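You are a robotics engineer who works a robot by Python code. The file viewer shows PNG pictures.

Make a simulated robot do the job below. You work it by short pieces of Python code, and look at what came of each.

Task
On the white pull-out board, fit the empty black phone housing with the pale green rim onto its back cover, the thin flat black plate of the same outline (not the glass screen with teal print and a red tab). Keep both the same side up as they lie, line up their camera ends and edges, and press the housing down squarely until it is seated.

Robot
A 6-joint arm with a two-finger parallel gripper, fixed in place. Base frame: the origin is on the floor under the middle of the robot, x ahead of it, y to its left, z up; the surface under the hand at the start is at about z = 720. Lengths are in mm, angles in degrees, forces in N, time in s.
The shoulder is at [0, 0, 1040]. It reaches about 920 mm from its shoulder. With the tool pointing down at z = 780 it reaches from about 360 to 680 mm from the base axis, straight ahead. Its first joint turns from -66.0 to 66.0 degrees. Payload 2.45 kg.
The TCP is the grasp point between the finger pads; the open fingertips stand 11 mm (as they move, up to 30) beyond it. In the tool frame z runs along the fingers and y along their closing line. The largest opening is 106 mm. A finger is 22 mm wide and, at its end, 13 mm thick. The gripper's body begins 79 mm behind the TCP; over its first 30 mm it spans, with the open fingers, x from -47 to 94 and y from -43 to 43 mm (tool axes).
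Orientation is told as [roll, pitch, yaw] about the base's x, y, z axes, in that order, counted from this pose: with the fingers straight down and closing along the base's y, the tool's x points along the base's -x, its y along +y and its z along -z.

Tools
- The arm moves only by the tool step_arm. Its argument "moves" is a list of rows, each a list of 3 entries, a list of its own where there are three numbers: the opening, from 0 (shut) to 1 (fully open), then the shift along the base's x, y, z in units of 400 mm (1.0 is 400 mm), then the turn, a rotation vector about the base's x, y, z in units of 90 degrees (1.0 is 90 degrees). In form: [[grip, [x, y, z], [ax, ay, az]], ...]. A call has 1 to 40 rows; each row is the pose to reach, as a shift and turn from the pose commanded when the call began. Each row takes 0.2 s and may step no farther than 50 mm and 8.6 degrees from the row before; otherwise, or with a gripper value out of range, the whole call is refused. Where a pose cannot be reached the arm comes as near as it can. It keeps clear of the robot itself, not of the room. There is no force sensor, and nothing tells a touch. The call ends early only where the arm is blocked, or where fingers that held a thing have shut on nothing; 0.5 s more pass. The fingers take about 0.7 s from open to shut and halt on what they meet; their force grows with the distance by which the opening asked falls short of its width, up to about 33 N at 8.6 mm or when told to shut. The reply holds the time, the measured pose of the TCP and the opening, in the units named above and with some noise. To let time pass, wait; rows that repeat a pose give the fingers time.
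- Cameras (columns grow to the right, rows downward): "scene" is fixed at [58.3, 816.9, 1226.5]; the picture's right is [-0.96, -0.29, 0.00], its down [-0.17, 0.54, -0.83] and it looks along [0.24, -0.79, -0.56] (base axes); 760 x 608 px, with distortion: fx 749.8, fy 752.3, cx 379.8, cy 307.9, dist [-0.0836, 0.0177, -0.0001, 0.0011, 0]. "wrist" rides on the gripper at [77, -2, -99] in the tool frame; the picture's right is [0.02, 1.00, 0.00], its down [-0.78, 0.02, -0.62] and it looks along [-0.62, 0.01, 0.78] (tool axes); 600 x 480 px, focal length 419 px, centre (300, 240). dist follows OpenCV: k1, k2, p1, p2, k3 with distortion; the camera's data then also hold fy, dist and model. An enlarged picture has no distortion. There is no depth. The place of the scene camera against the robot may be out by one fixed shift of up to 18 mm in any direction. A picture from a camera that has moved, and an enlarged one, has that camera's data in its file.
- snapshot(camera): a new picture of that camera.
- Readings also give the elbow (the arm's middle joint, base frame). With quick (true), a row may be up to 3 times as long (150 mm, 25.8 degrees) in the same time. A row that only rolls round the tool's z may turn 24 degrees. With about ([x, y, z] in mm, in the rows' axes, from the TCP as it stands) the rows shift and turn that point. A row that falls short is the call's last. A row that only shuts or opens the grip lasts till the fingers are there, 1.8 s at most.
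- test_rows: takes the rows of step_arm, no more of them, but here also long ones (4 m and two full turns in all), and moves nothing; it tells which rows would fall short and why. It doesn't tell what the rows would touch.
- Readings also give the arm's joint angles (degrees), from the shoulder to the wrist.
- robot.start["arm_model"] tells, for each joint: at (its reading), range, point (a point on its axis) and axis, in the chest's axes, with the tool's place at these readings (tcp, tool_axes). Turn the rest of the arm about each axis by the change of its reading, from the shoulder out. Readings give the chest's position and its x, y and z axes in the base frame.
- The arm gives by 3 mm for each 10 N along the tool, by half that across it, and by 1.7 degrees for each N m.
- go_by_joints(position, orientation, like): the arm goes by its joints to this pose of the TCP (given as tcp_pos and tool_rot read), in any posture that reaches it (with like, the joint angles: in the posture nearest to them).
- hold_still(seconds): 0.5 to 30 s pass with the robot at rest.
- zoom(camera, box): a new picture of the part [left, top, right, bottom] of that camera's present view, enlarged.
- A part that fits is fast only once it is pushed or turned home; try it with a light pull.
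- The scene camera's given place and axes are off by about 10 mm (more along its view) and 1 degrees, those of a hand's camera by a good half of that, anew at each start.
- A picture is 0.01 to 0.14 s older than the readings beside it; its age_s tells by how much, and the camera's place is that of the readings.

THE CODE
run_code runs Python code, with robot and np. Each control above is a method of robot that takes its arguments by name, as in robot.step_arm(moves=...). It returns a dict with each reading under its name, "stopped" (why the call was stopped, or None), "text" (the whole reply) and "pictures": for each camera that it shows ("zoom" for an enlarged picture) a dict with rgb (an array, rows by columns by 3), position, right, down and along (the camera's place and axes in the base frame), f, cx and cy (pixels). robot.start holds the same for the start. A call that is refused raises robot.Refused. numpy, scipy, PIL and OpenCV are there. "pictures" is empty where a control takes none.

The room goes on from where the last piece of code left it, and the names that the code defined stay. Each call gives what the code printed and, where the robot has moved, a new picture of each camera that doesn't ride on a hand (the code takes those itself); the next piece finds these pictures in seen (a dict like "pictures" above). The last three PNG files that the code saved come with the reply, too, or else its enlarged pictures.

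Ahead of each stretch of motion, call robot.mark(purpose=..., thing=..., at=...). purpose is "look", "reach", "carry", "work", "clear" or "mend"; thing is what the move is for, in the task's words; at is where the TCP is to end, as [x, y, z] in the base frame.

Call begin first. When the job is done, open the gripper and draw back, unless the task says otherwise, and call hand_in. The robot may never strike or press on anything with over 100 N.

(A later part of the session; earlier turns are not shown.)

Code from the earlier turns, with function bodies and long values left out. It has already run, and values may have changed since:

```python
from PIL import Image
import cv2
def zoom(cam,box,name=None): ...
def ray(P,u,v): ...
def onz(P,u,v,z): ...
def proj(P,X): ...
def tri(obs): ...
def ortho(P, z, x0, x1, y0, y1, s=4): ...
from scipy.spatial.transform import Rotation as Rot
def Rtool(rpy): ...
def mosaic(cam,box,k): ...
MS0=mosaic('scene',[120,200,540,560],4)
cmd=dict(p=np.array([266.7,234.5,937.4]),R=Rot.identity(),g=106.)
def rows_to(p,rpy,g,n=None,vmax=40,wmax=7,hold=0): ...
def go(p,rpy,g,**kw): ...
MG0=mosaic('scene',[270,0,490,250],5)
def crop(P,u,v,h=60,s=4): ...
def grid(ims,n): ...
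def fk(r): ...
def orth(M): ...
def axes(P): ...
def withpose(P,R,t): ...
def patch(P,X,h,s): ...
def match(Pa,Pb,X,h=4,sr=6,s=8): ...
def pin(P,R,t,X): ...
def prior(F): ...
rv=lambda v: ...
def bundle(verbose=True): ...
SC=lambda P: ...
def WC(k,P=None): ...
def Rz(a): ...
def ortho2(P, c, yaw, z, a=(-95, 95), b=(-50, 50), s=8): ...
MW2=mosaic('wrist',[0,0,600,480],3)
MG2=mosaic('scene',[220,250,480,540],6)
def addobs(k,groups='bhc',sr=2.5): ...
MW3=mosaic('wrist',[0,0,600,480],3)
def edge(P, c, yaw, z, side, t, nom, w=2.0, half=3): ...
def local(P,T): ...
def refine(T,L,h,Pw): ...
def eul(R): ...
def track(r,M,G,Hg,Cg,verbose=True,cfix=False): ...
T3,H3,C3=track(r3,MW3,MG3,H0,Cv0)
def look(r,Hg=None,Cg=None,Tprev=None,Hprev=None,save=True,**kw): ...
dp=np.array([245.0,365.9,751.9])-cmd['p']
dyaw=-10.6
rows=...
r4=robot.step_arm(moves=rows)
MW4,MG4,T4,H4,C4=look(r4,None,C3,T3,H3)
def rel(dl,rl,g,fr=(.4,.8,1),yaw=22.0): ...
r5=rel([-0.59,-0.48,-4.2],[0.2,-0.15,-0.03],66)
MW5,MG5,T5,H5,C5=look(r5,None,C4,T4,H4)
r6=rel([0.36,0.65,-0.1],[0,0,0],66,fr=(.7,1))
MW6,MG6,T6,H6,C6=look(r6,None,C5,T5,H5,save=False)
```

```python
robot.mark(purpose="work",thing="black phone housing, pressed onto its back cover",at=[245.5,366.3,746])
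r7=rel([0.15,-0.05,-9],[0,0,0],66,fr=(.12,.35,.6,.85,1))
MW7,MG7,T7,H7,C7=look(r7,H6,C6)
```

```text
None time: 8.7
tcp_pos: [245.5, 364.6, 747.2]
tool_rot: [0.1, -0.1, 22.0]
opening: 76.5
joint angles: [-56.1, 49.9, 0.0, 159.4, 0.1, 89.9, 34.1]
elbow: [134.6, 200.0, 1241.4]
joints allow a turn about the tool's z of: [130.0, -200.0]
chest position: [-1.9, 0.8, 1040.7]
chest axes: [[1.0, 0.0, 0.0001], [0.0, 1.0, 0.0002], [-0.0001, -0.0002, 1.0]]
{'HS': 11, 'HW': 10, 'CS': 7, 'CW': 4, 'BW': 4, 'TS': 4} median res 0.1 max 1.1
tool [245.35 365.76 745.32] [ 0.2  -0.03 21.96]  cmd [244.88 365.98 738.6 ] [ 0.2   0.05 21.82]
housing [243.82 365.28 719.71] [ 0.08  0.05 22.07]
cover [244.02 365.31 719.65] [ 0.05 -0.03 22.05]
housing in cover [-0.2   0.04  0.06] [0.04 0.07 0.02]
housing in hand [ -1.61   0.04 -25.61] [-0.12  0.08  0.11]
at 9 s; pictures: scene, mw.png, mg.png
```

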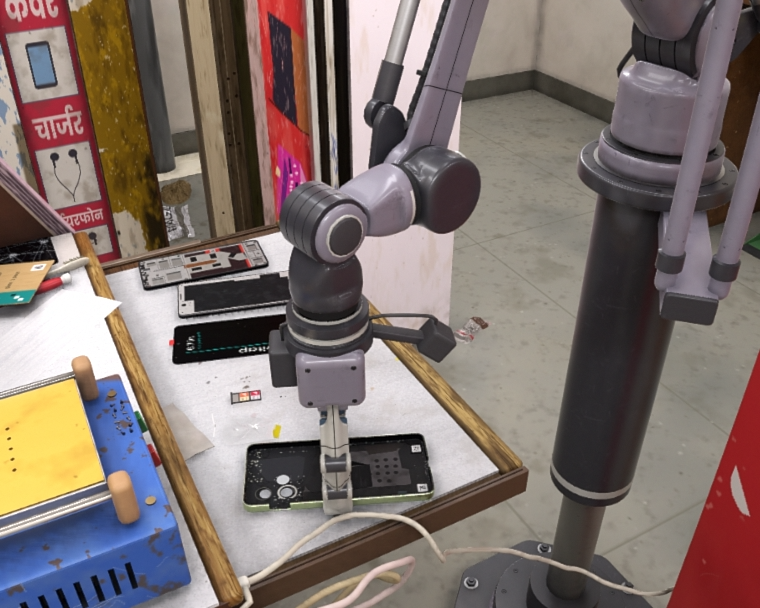

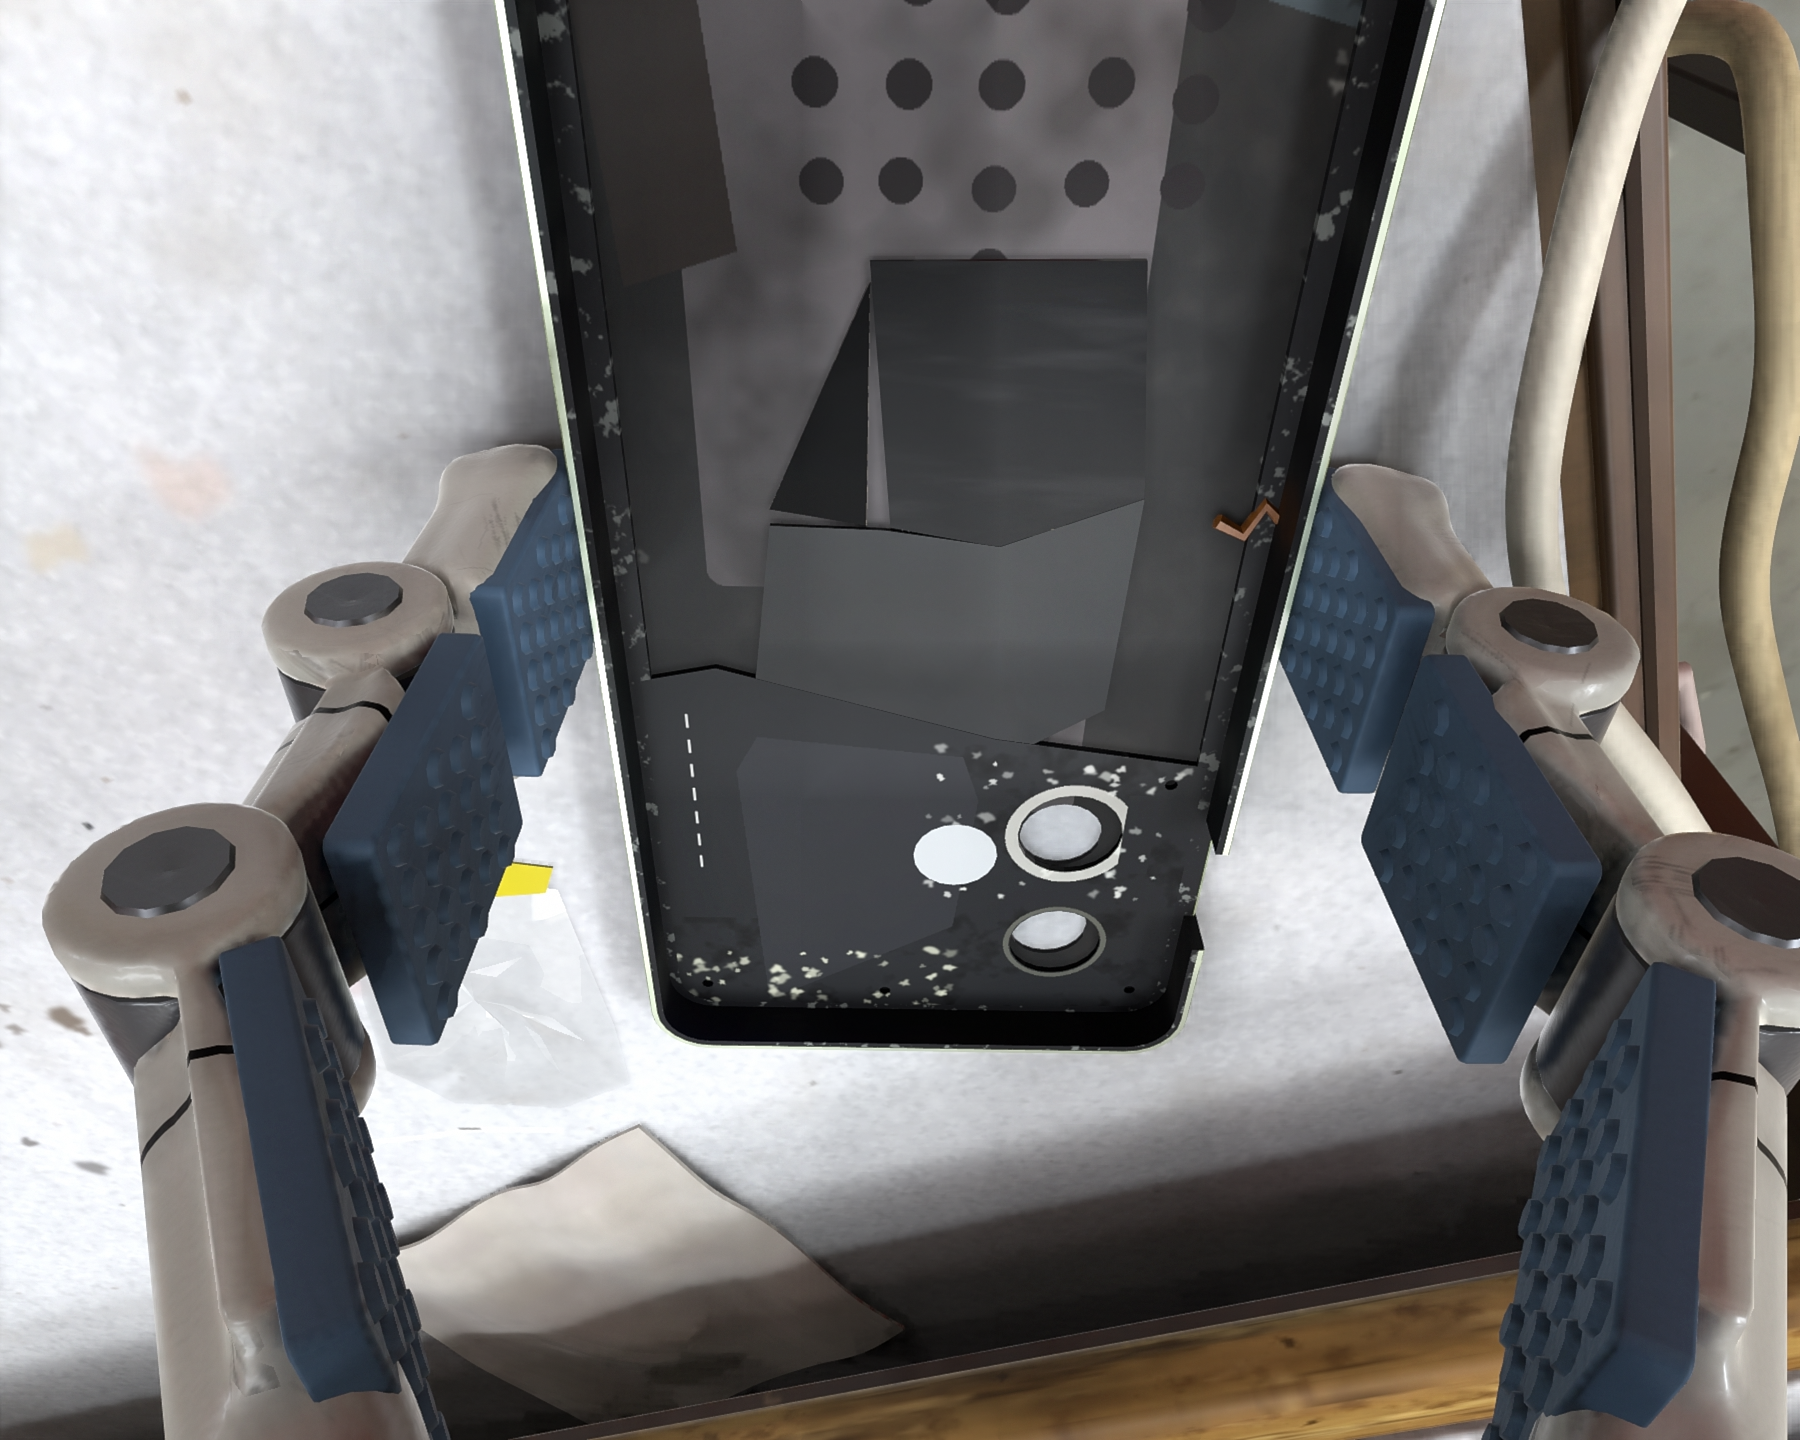

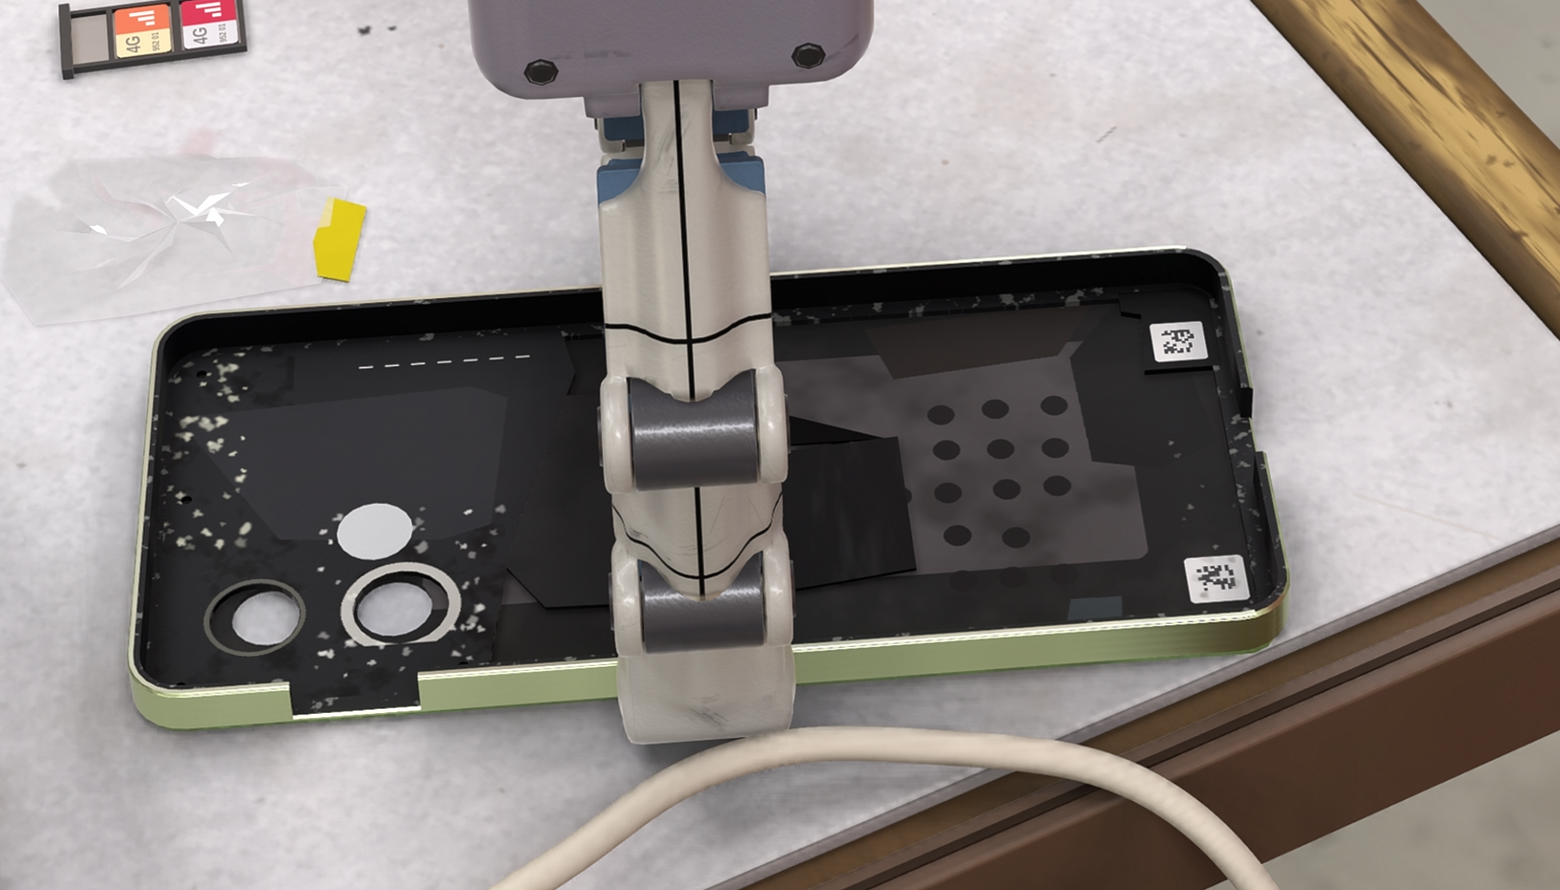

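```python
robot.mark(purpose="work",thing="black phone housing, pressed onto its back cover",at=[245.4,365.8,745])
r8=rel([0,0,-3],[0,0,0],66,fr=(.6,1))
MW8,MG8,T8,H8,C8=look(r8,H7,C7,save=False)
robot.mark(purpose="work",thing="black phone housing, light pull to check that it is seated on its back cover",at=[245.4,365.8,749])
r9=rel([0,0,750.0-cmd['p'][2]],[0,0,0],66,fr=(.25,.6,.85,1))
T=prior(dict(r=r9,M=robot.snapshot(camera='wrist')['pictures']['wrist'])); d=T[1]-T8[1]
MW9,MG9,T9,H9,C9=look(r9,None,(C8[0],C8[1]+d),T8,H8)
```

```text
None time: 9.3
tcp_pos: [246.0, 365.8, 744.5]
tool_rot: [-0.1, 0.0, 22.0]
opening: 76.5
joint angles: [-56.2, 50.2, 0.0, 159.4, -0.1, 90.0, 34.2]
elbow: [136.6, 197.2, 1239.8]
joints allow a turn about the tool's z of: [130.0, -200.0]
chest position: [-2.0, 0.7, 1040.7]
chest axes: [[1.0, 0.0, 0.0002], [0.0, 1.0, 0.0003], [-0.0002, -0.0003, 1.0]]
{'HS': 11, 'HW': 10, 'CS': 7, 'CW': 4, 'BW': 5, 'TS': 4} median res 0.13 max 3.4
tool [245.24 365.81 743.96] [-0.   -0.03 21.96]  cmd [244.88 365.98 735.6 ] [ 0.2   0.05 21.82]
housing [243.78 365.23 719.98] [ 0.02  0.02 22.05]
cover [243.98 365.27 719.95] [-0.01 -0.04 22.03]
housing in cover [-0.2   0.04  0.04] [0.03 0.06 0.02]
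housing in hand [ -1.59   0.01 -23.98] [0.02 0.05 0.09]
None time: 10.6
tcp_pos: [246.1, 366.1, 749.8]
tool_rot: [0.1, 0.0, 21.9]
opening: 76.5
joint angles: [-56.0, 49.3, 0.0, 158.8, 0.1, 89.9, 34.1]
elbow: [133.7, 198.6, 1243.0]
joints allow a turn about the tool's z of: [130.0, -200.0]
chest position: [-1.8, 1.0, 1040.7]
chest axes: [[1.0, 0.0, 0.0], [0.0, 1.0, 0.0], [0.0, 0.0, 1.0]]
{'HS': 11, 'HW': 10, 'CS': 7, 'CW': 4, 'BW': 4, 'TS': 4} median res 0.09 max 1.8
tool [245.71 365.84 748.7 ] [ 0.15  0.03 21.9 ]  cmd [244.88 365.98 750.  ] [ 0.2   0.05 21.82]
housing [244.21 365.35 724.61] [ 0.17  0.06 21.99]
cover [244.41 365.38 724.46] [ 0.16  0.04 21.94]
housing in cover [-0.2   0.05  0.15] [0.02 0.02 0.05]
housing in hand [ -1.56   0.04 -24.09] [0.03 0.03 0.09]
at 11 s; pictures: scene, mw.png, mg.png
```

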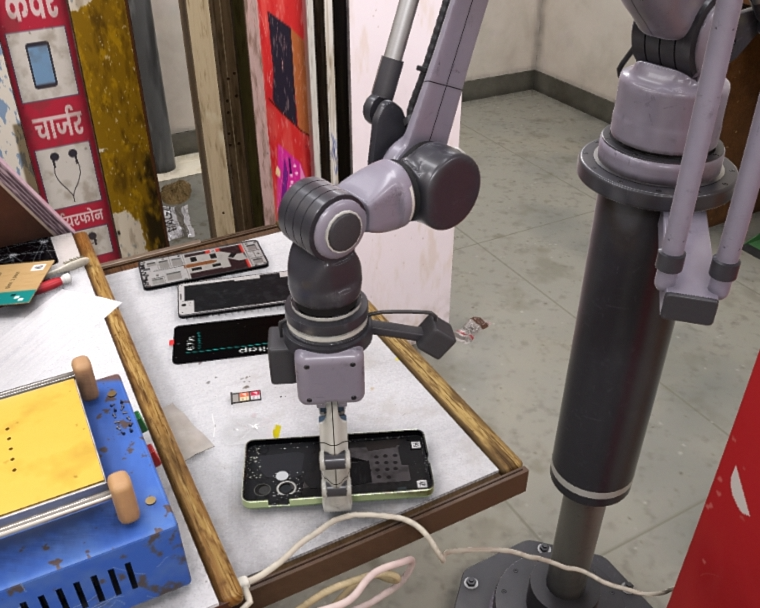

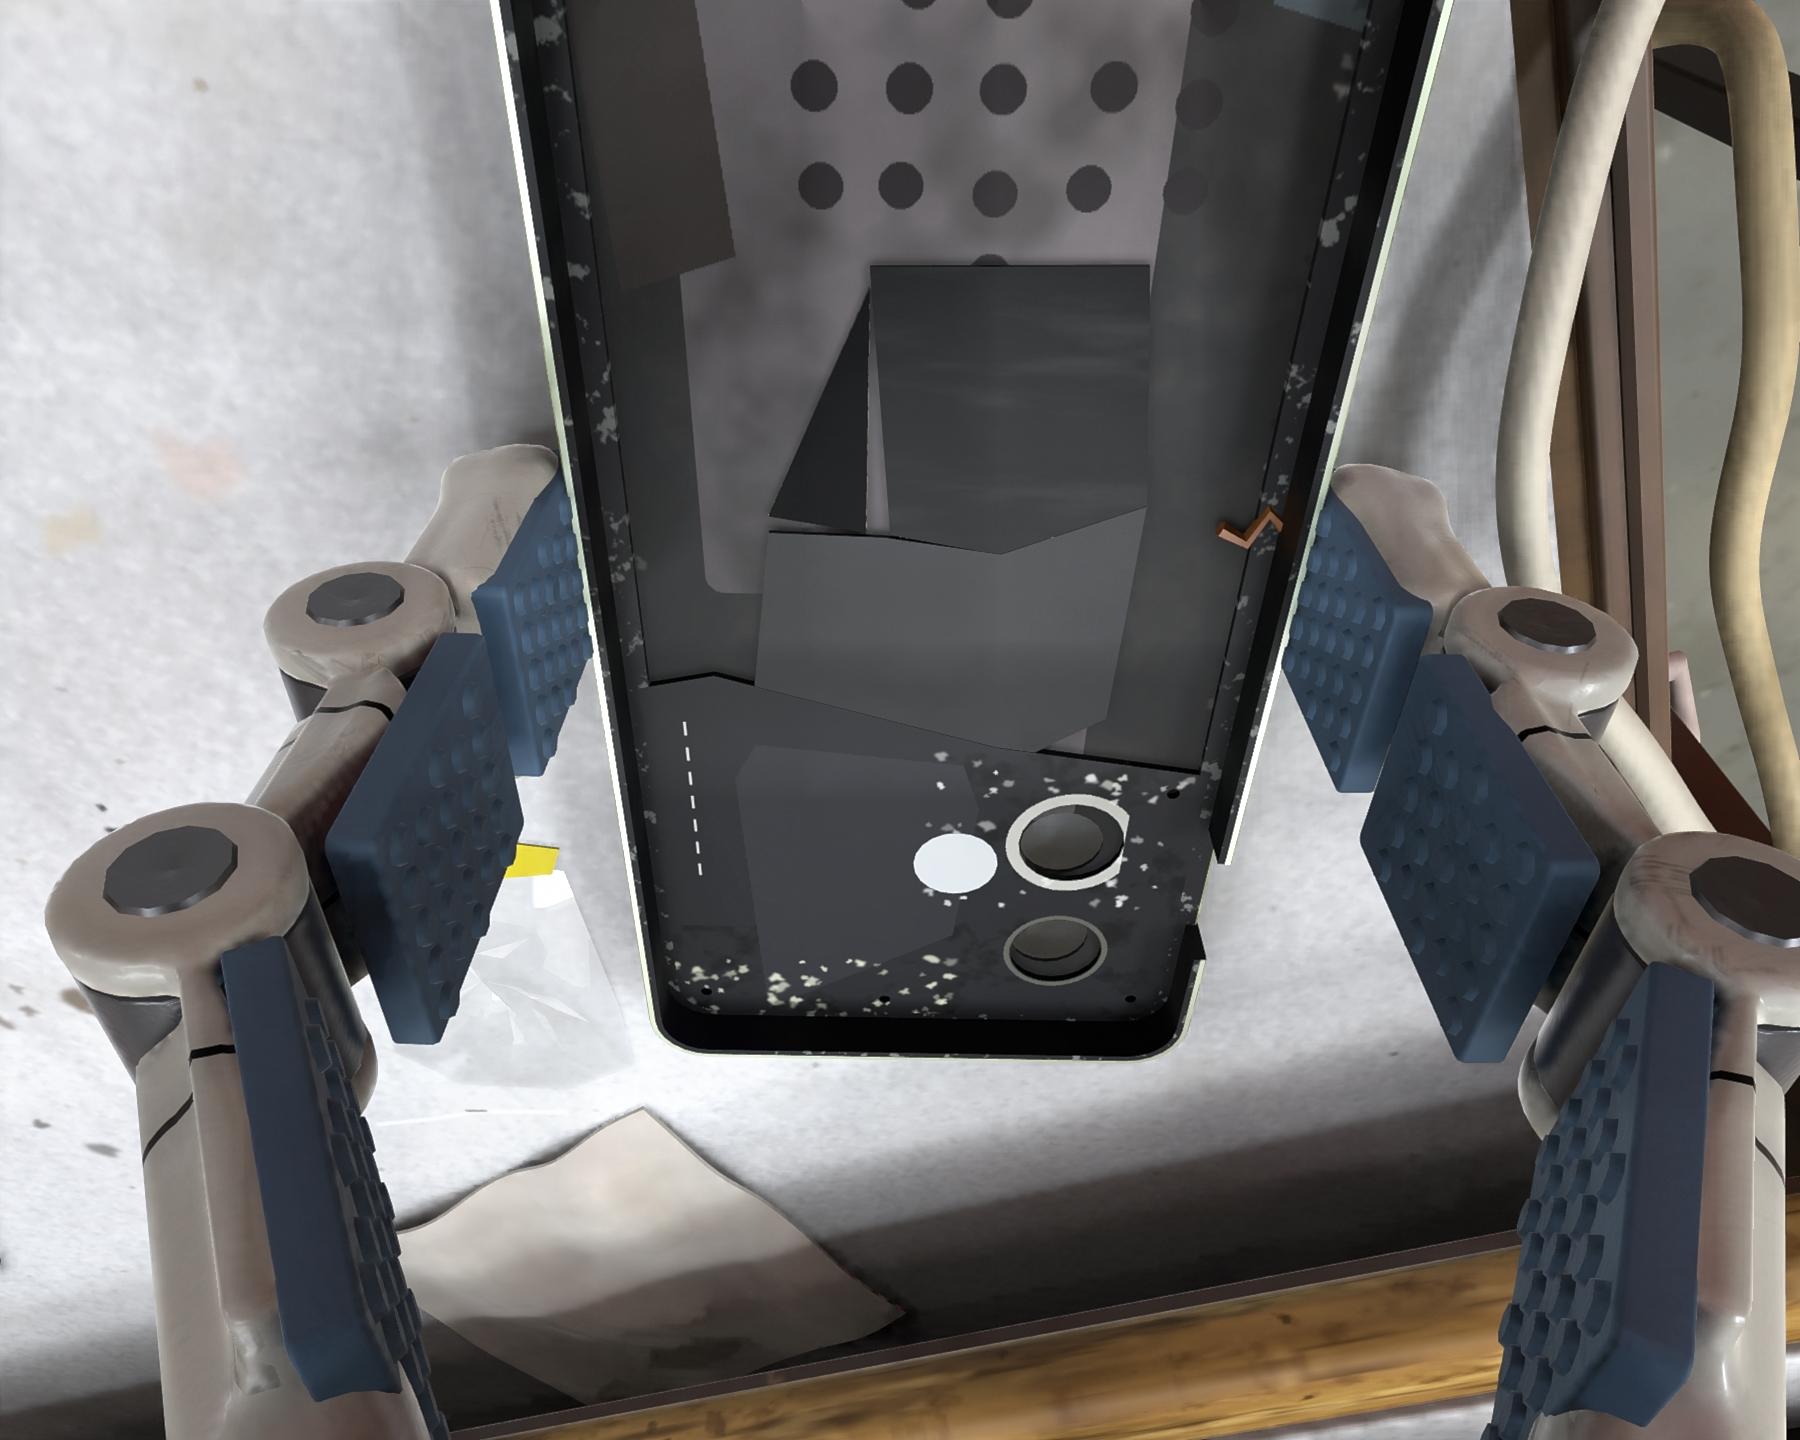

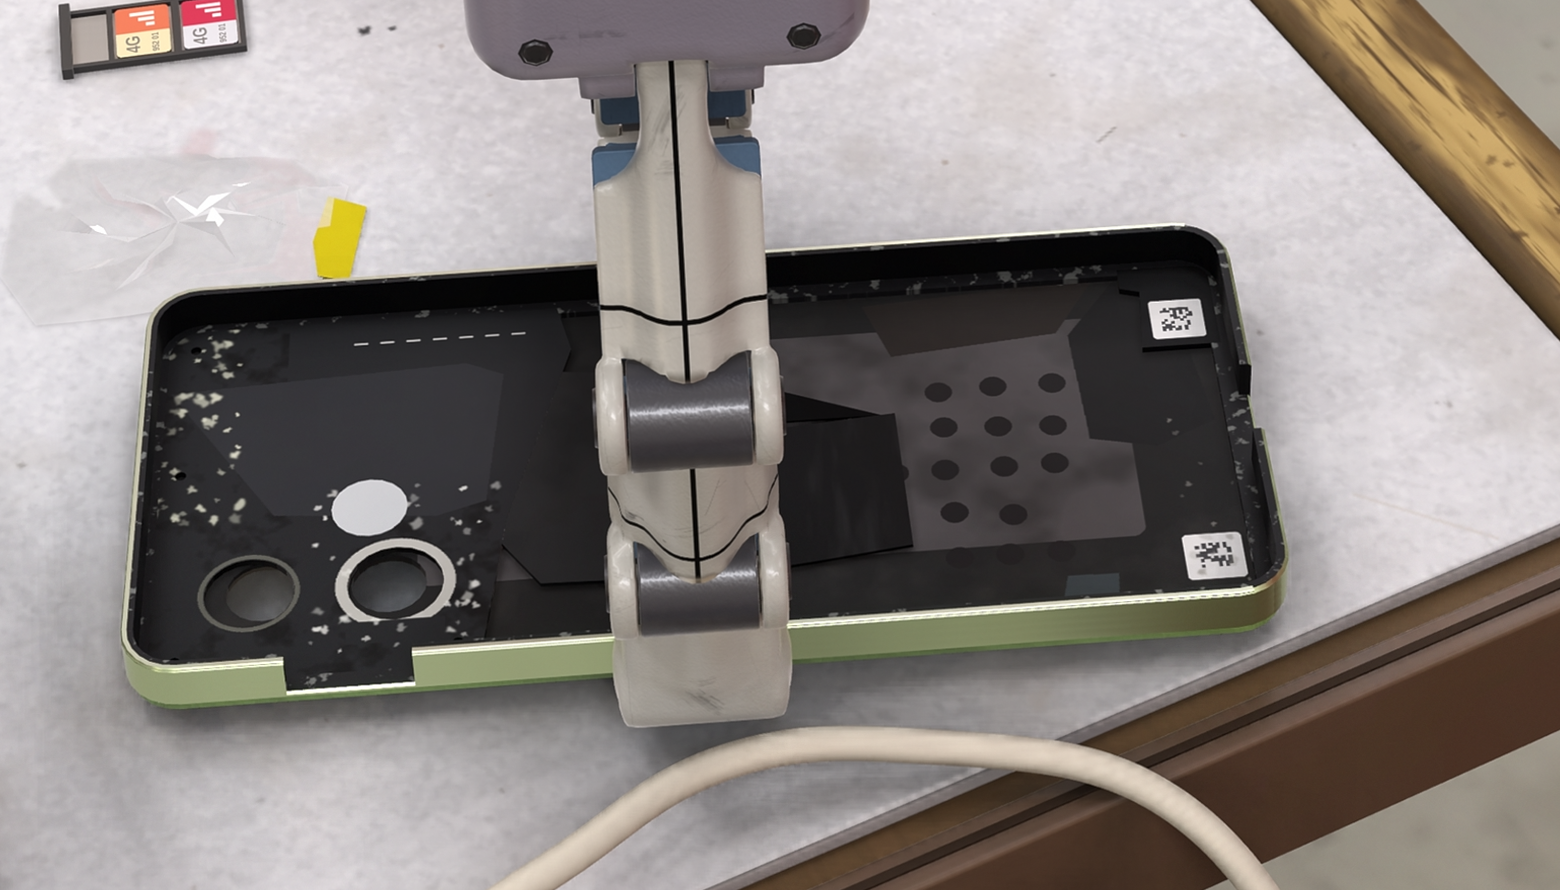

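```python
def shift(A,Bm,u,v,h=45):
    a=cv2.cvtColor(A['rgb'][v-h:v+h,u-h-15:u+h+15],cv2.COLOR_RGB2GRAY).astype(np.float32); b=cv2.cvtColor(Bm['rgb'][v-h:v+h,u-h-15:u+h+15],cv2.COLOR_RGB2GRAY).astype(np.float32)
    _,w=cv2.findTransformECC(a,b,np.eye(2,3,dtype=np.float32),cv2.MOTION_TRANSLATION,(3,100,1e-6)); return w[:,2]
for n,M in(('3',MW3),('5',MW5),('6',MW6),('7',MW7),('8',MW8),('9',MW9)):
    print(n,[shift(MW4,M,*p) for p in((355,597),(1547,622),(170,870))])
for n,G in(('6',MG6),('7',MG7),('8',MG8),('9',MG9)):
    pass
c=lambda G:G['rgb'][1440:1640,540:880]
Image.fromarray(cv2.resize(grid([c(MG6),c(MG7),c(MG8),c(MG9)],2),None,fx=2.5,fy=2.5,interpolation=cv2.INTER_CUBIC)).save('c.png')
Image.fromarray(grid([crop(MG0,565,878,40,7),crop(MG2,551,1042,40,7),crop(MW2,505,480,40,7),crop(MW4,555,465,40,7),crop(MW9,555,465,40,7),crop(MW9,1335,485,40,7)],3)).save('c2.png')
```

```text
3 [array([-0.09,  0.24], dtype=float32), array([ 0.91, -1.25], dtype=float32), array([0.3 , 0.02], dtype=float32)]
5 [array([-0.05,  0.13], dtype=float32), array([15.24,  2.54], dtype=float32), array([ 0.01, -0.01], dtype=float32)]
6 [array([-0.09,  0.12], dtype=float32), array([4.08, 0.64], dtype=float32), array([0.  , 0.01], dtype=float32)]
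7 [array([-1.41,  0.51], dtype=float32), array([11.26,  1.91], dtype=float32), array([-2.12,  0.58], dtype=float32)]
8 [array([-2.86,  0.81], dtype=float32), array([18.03,  3.4 ], dtype=float32), array([-4.19,  1.25], dtype=float32)]
9 [array([0.15, 0.04], dtype=float32), array([5.03, 0.77], dtype=float32), array([ 0.69, -0.25], dtype=float32)]
at 11 s; pictures: c.png, c2.png
```

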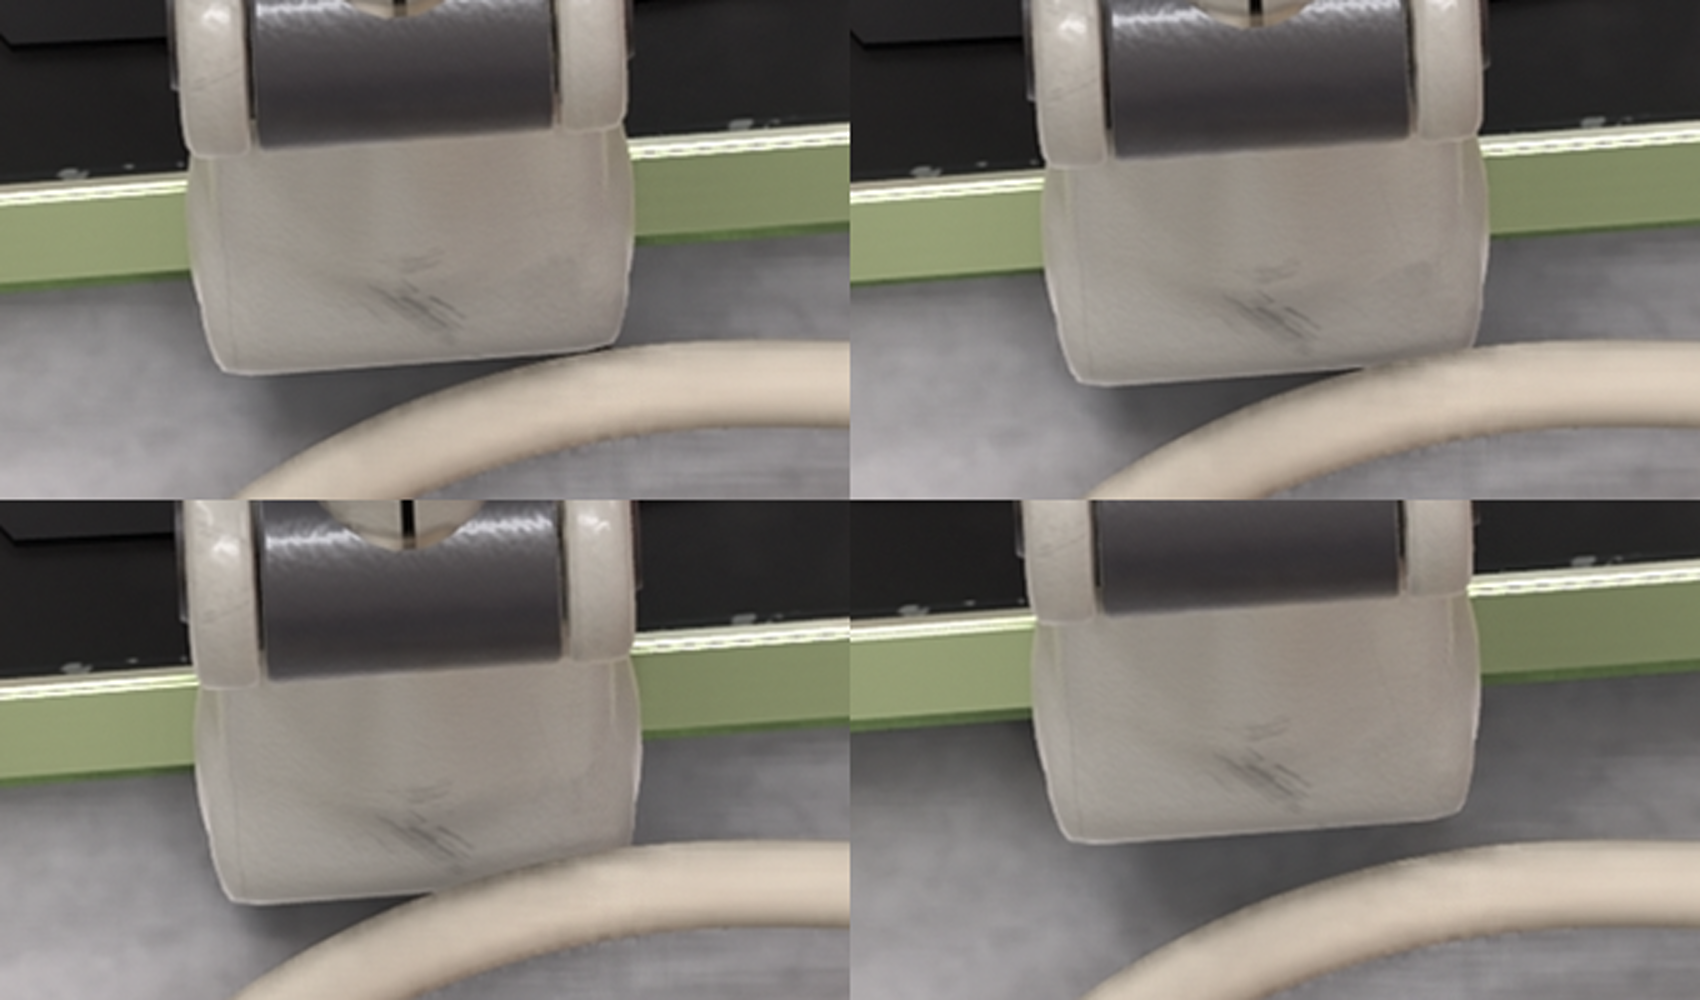

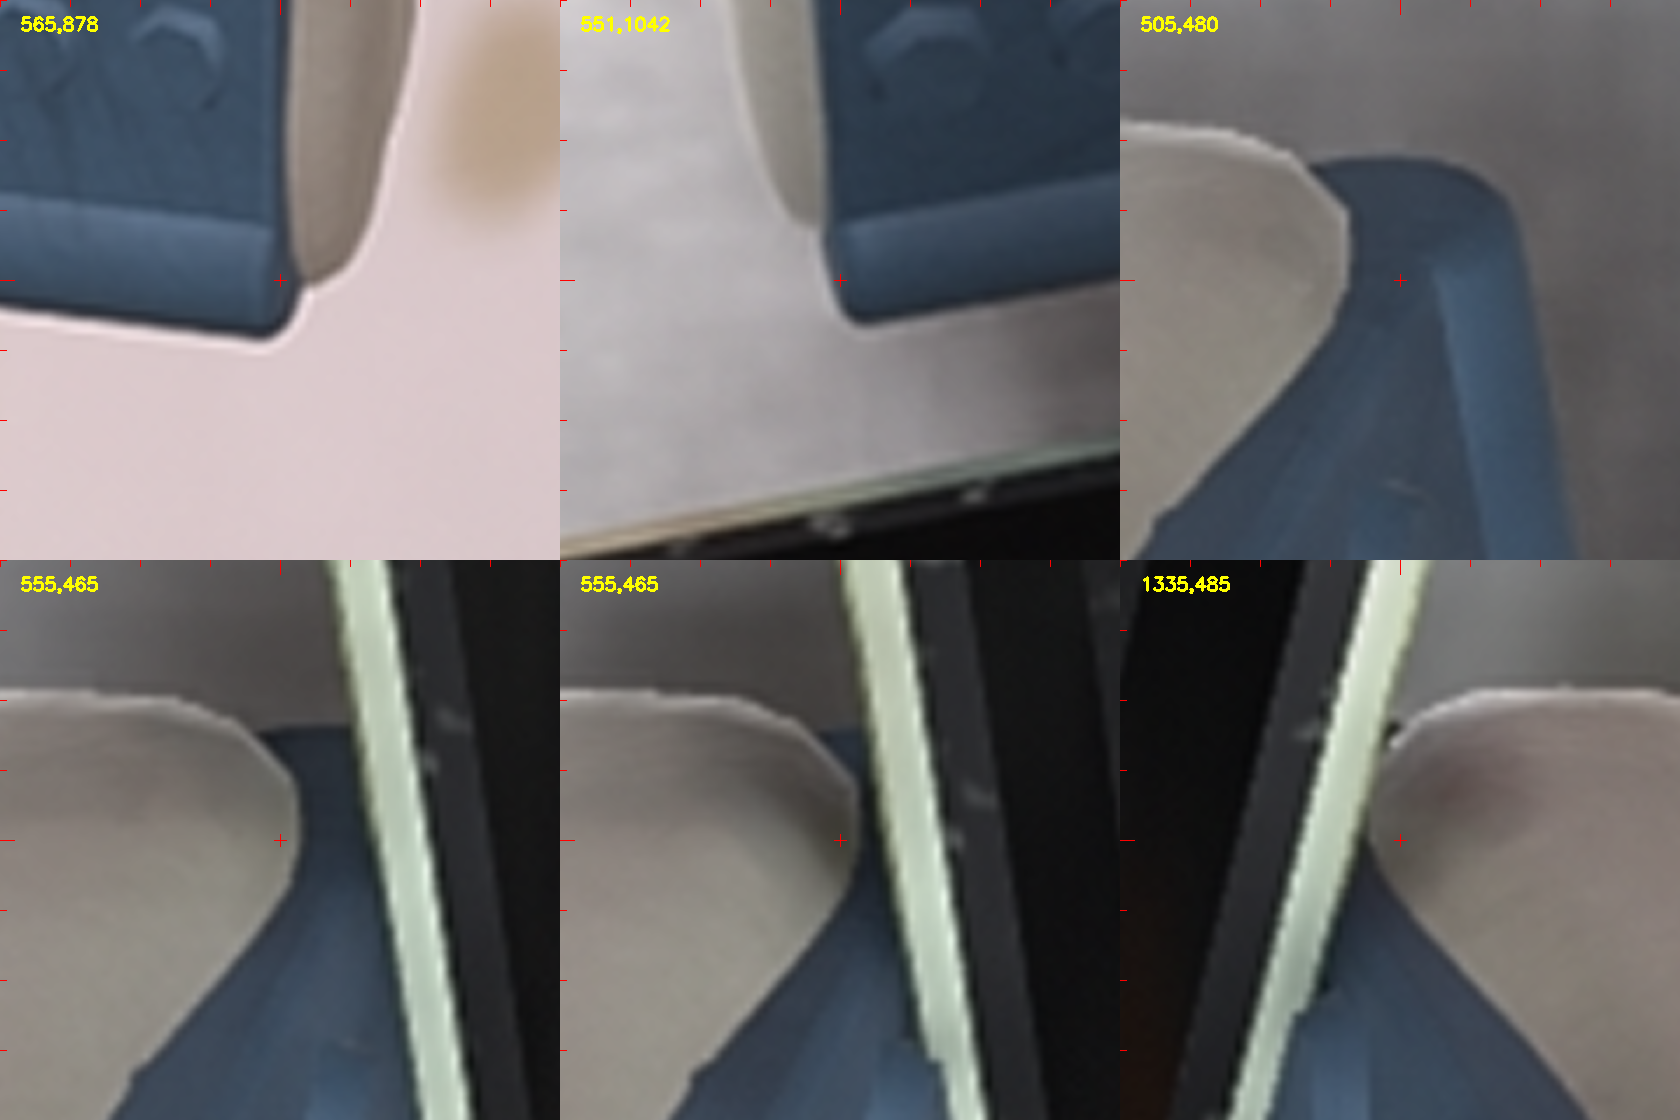

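```python
robot.mark(purpose="carry",thing="black phone housing seated on its back cover",at=[245.5,365.8,744])
r10=rel([0,0,-5.1],[0,0,0],66,fr=(.4,.85,1))
robot.mark(purpose="clear",thing="black phone housing seated on its back cover",at=[245.5,365.8,864])
rows=[[90/106,[0,0,0],[0,0,0]]]+[[g/106,[0,0,z/400],[0,0,0]] for g,z in((90,8),(90,30),(106,62),(106,94),(106,114),(106,120))]
r11=robot.step_arm(moves=rows); cmd['p']=cmd['p']+[0,0,120]; print(r11['stopped'],r11['text'])
MW11,MG11,T11,H11,C11=look(r11,H8,C8,save=False)
Image.fromarray(MG11['rgb'][850:]).save('mg.png')
MS1=mosaic('scene',[120,200,540,560],4)
Image.fromarray(cv2.resize(np.hstack([MS0['rgb'],MS1['rgb']]),None,fx=.55,fy=.55,interpolation=cv2.INTER_AREA)).save('cmp.png')
```

```text
None time: 11.3
tcp_pos: [245.8, 366.7, 744.4]
tool_rot: [0.1, 0.0, 21.9]
opening: 76.5
joint angles: [-56.1, 50.1, 0.0, 159.4, 0.0, 89.9, 34.1]
elbow: [133.3, 198.8, 1240.8]
joints allow a turn about the tool's z of: [130.0, -200.0]
chest position: [-1.8, 1.0, 1040.7]
chest axes: [[1.0, 0.0, 0.0], [0.0, 1.0, 0.0], [0.0, 0.0, 1.0]]
None time: 13.4
tcp_pos: [245.7, 367.1, 864.5]
tool_rot: [0.0, 0.0, 21.9]
opening: 106.0
joint angles: [-56.2, 29.9, 0.0, 140.0, 0.0, 89.9, 34.3]
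elbow: [84.6, 125.6, 1311.5]
joints allow a turn about the tool's z of: [130.0, -200.0]
chest position: [-1.8, 1.0, 1040.7]
chest axes: [[1.0, 0.0, 0.0], [0.0, 1.0, 0.0], [0.0, 0.0, 1.0]]
{'HS': 11, 'HW': 10, 'CS': 7, 'BW': 6} median res 0.06 max 0.5
tool [245.13 366.22 864.12] [ 0.09  0.03 21.9 ]  cmd [244.88 365.98 864.9 ] [ 0.2   0.05 21.82]
housing [244.32 365.21 720.14] [ 0.04  0.01 21.98]
cover [244.52 365.18 719.89] [-0.06  0.01 21.94]
housing in cover [-0.18  0.11  0.25] [ 0.1  -0.01  0.04]
housing in hand [  -1.07   -0.85 -143.98] [-0.05 -0.02  0.08]
at 13 s; pictures: scene, mg.png, cmp.png
```

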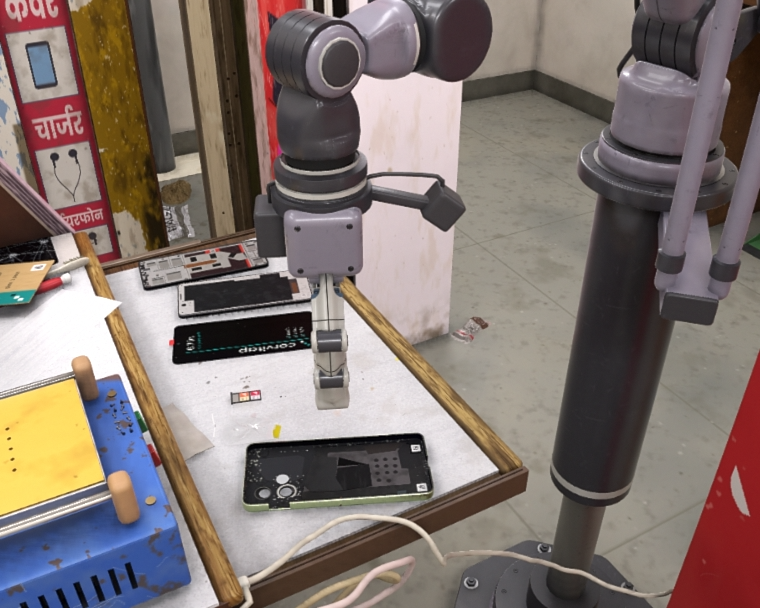

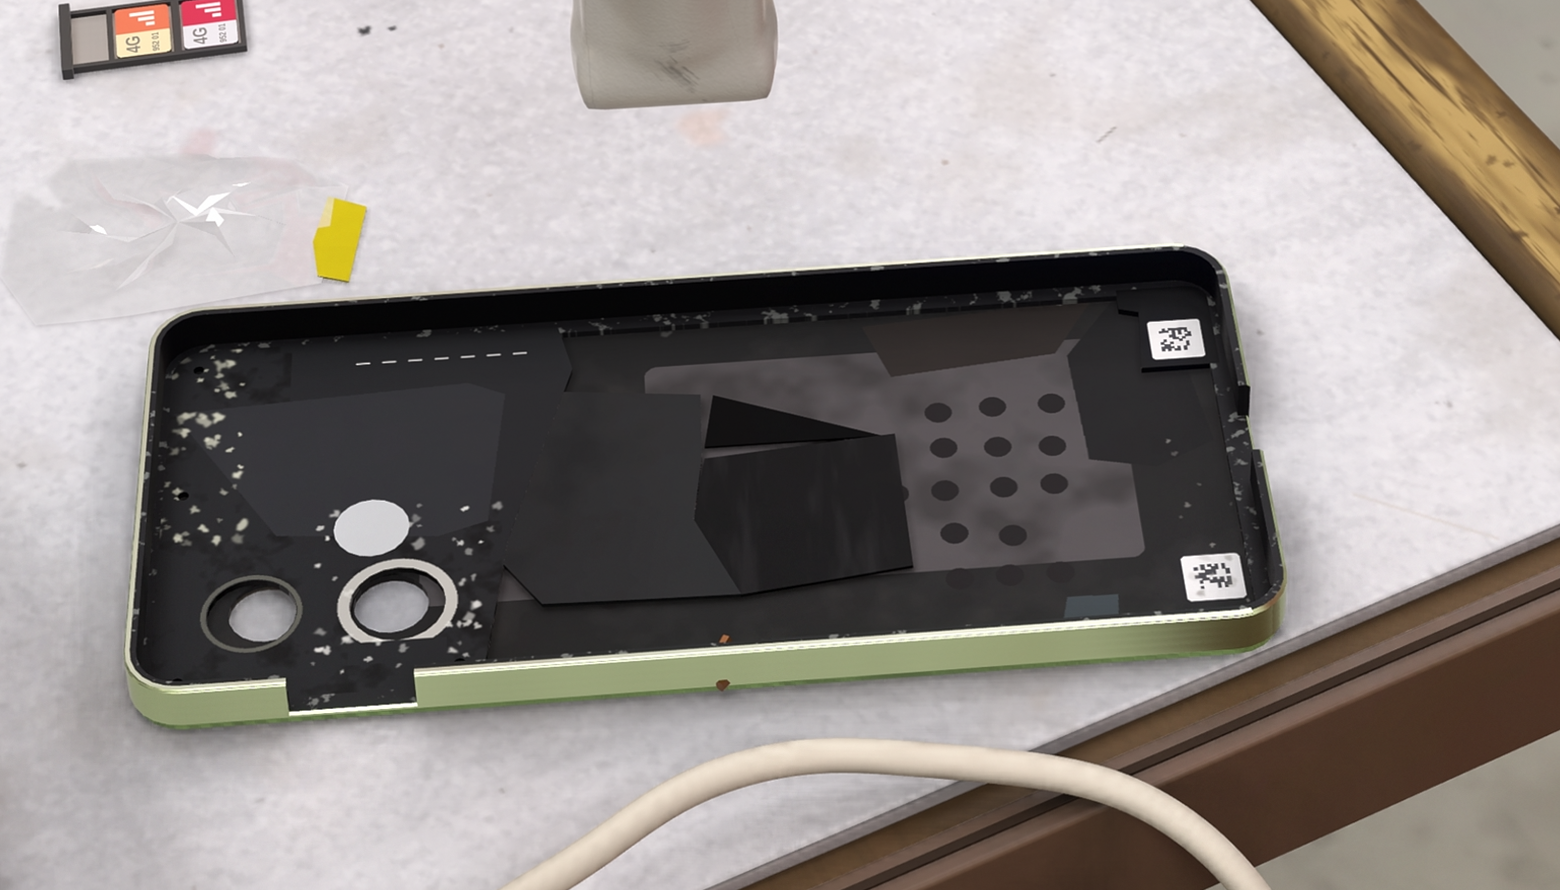

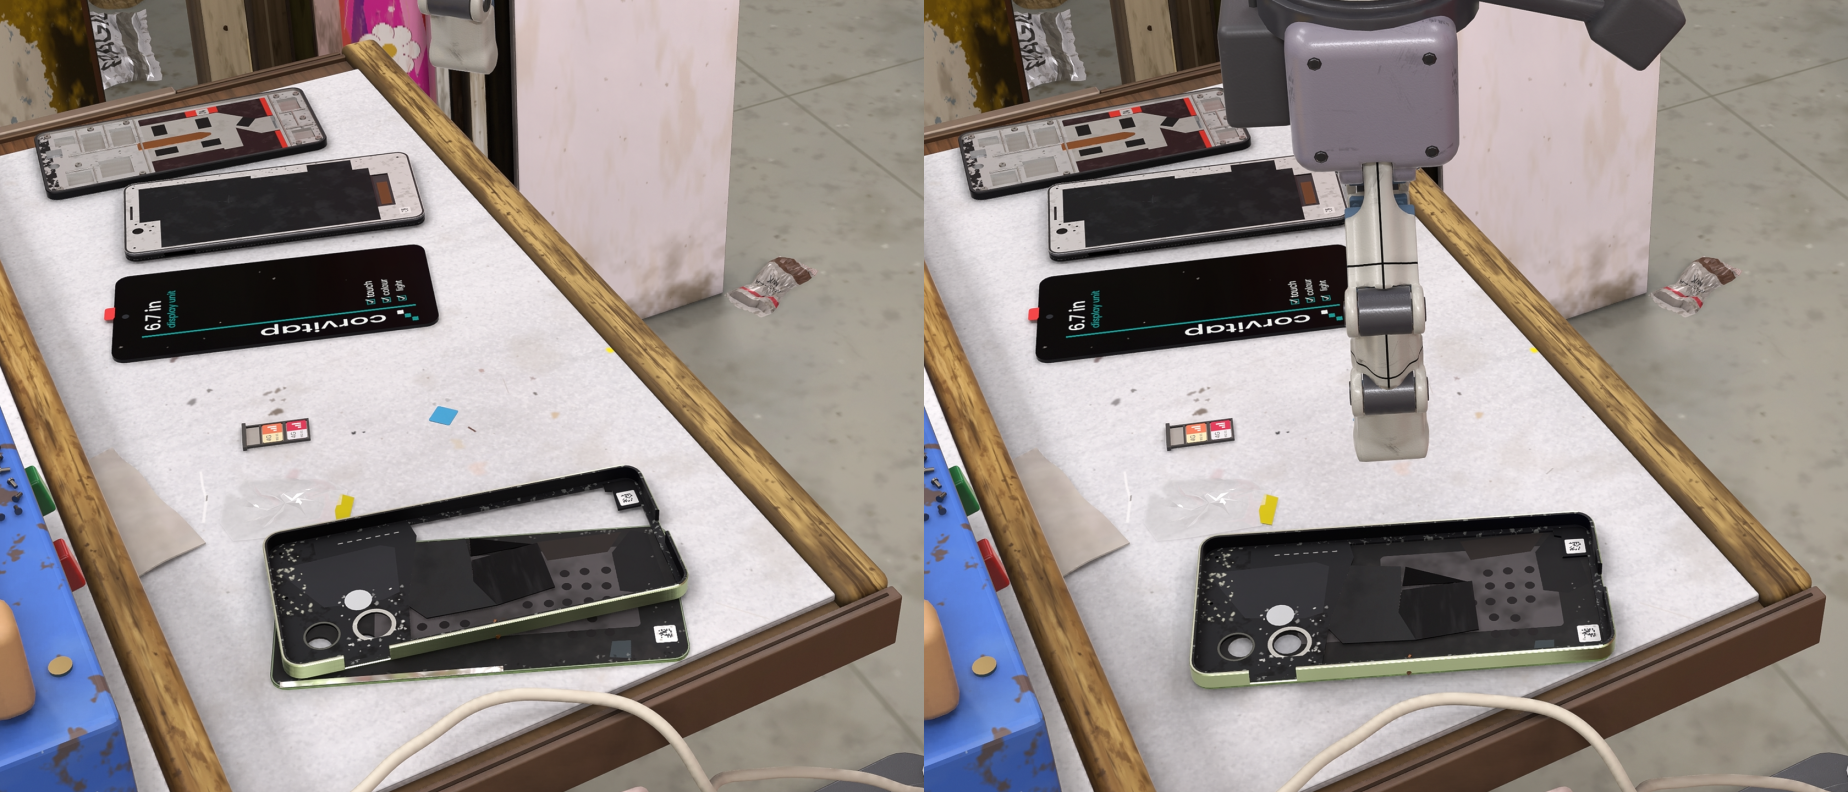

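Request:
hand_in()

```text
Handed in.
```

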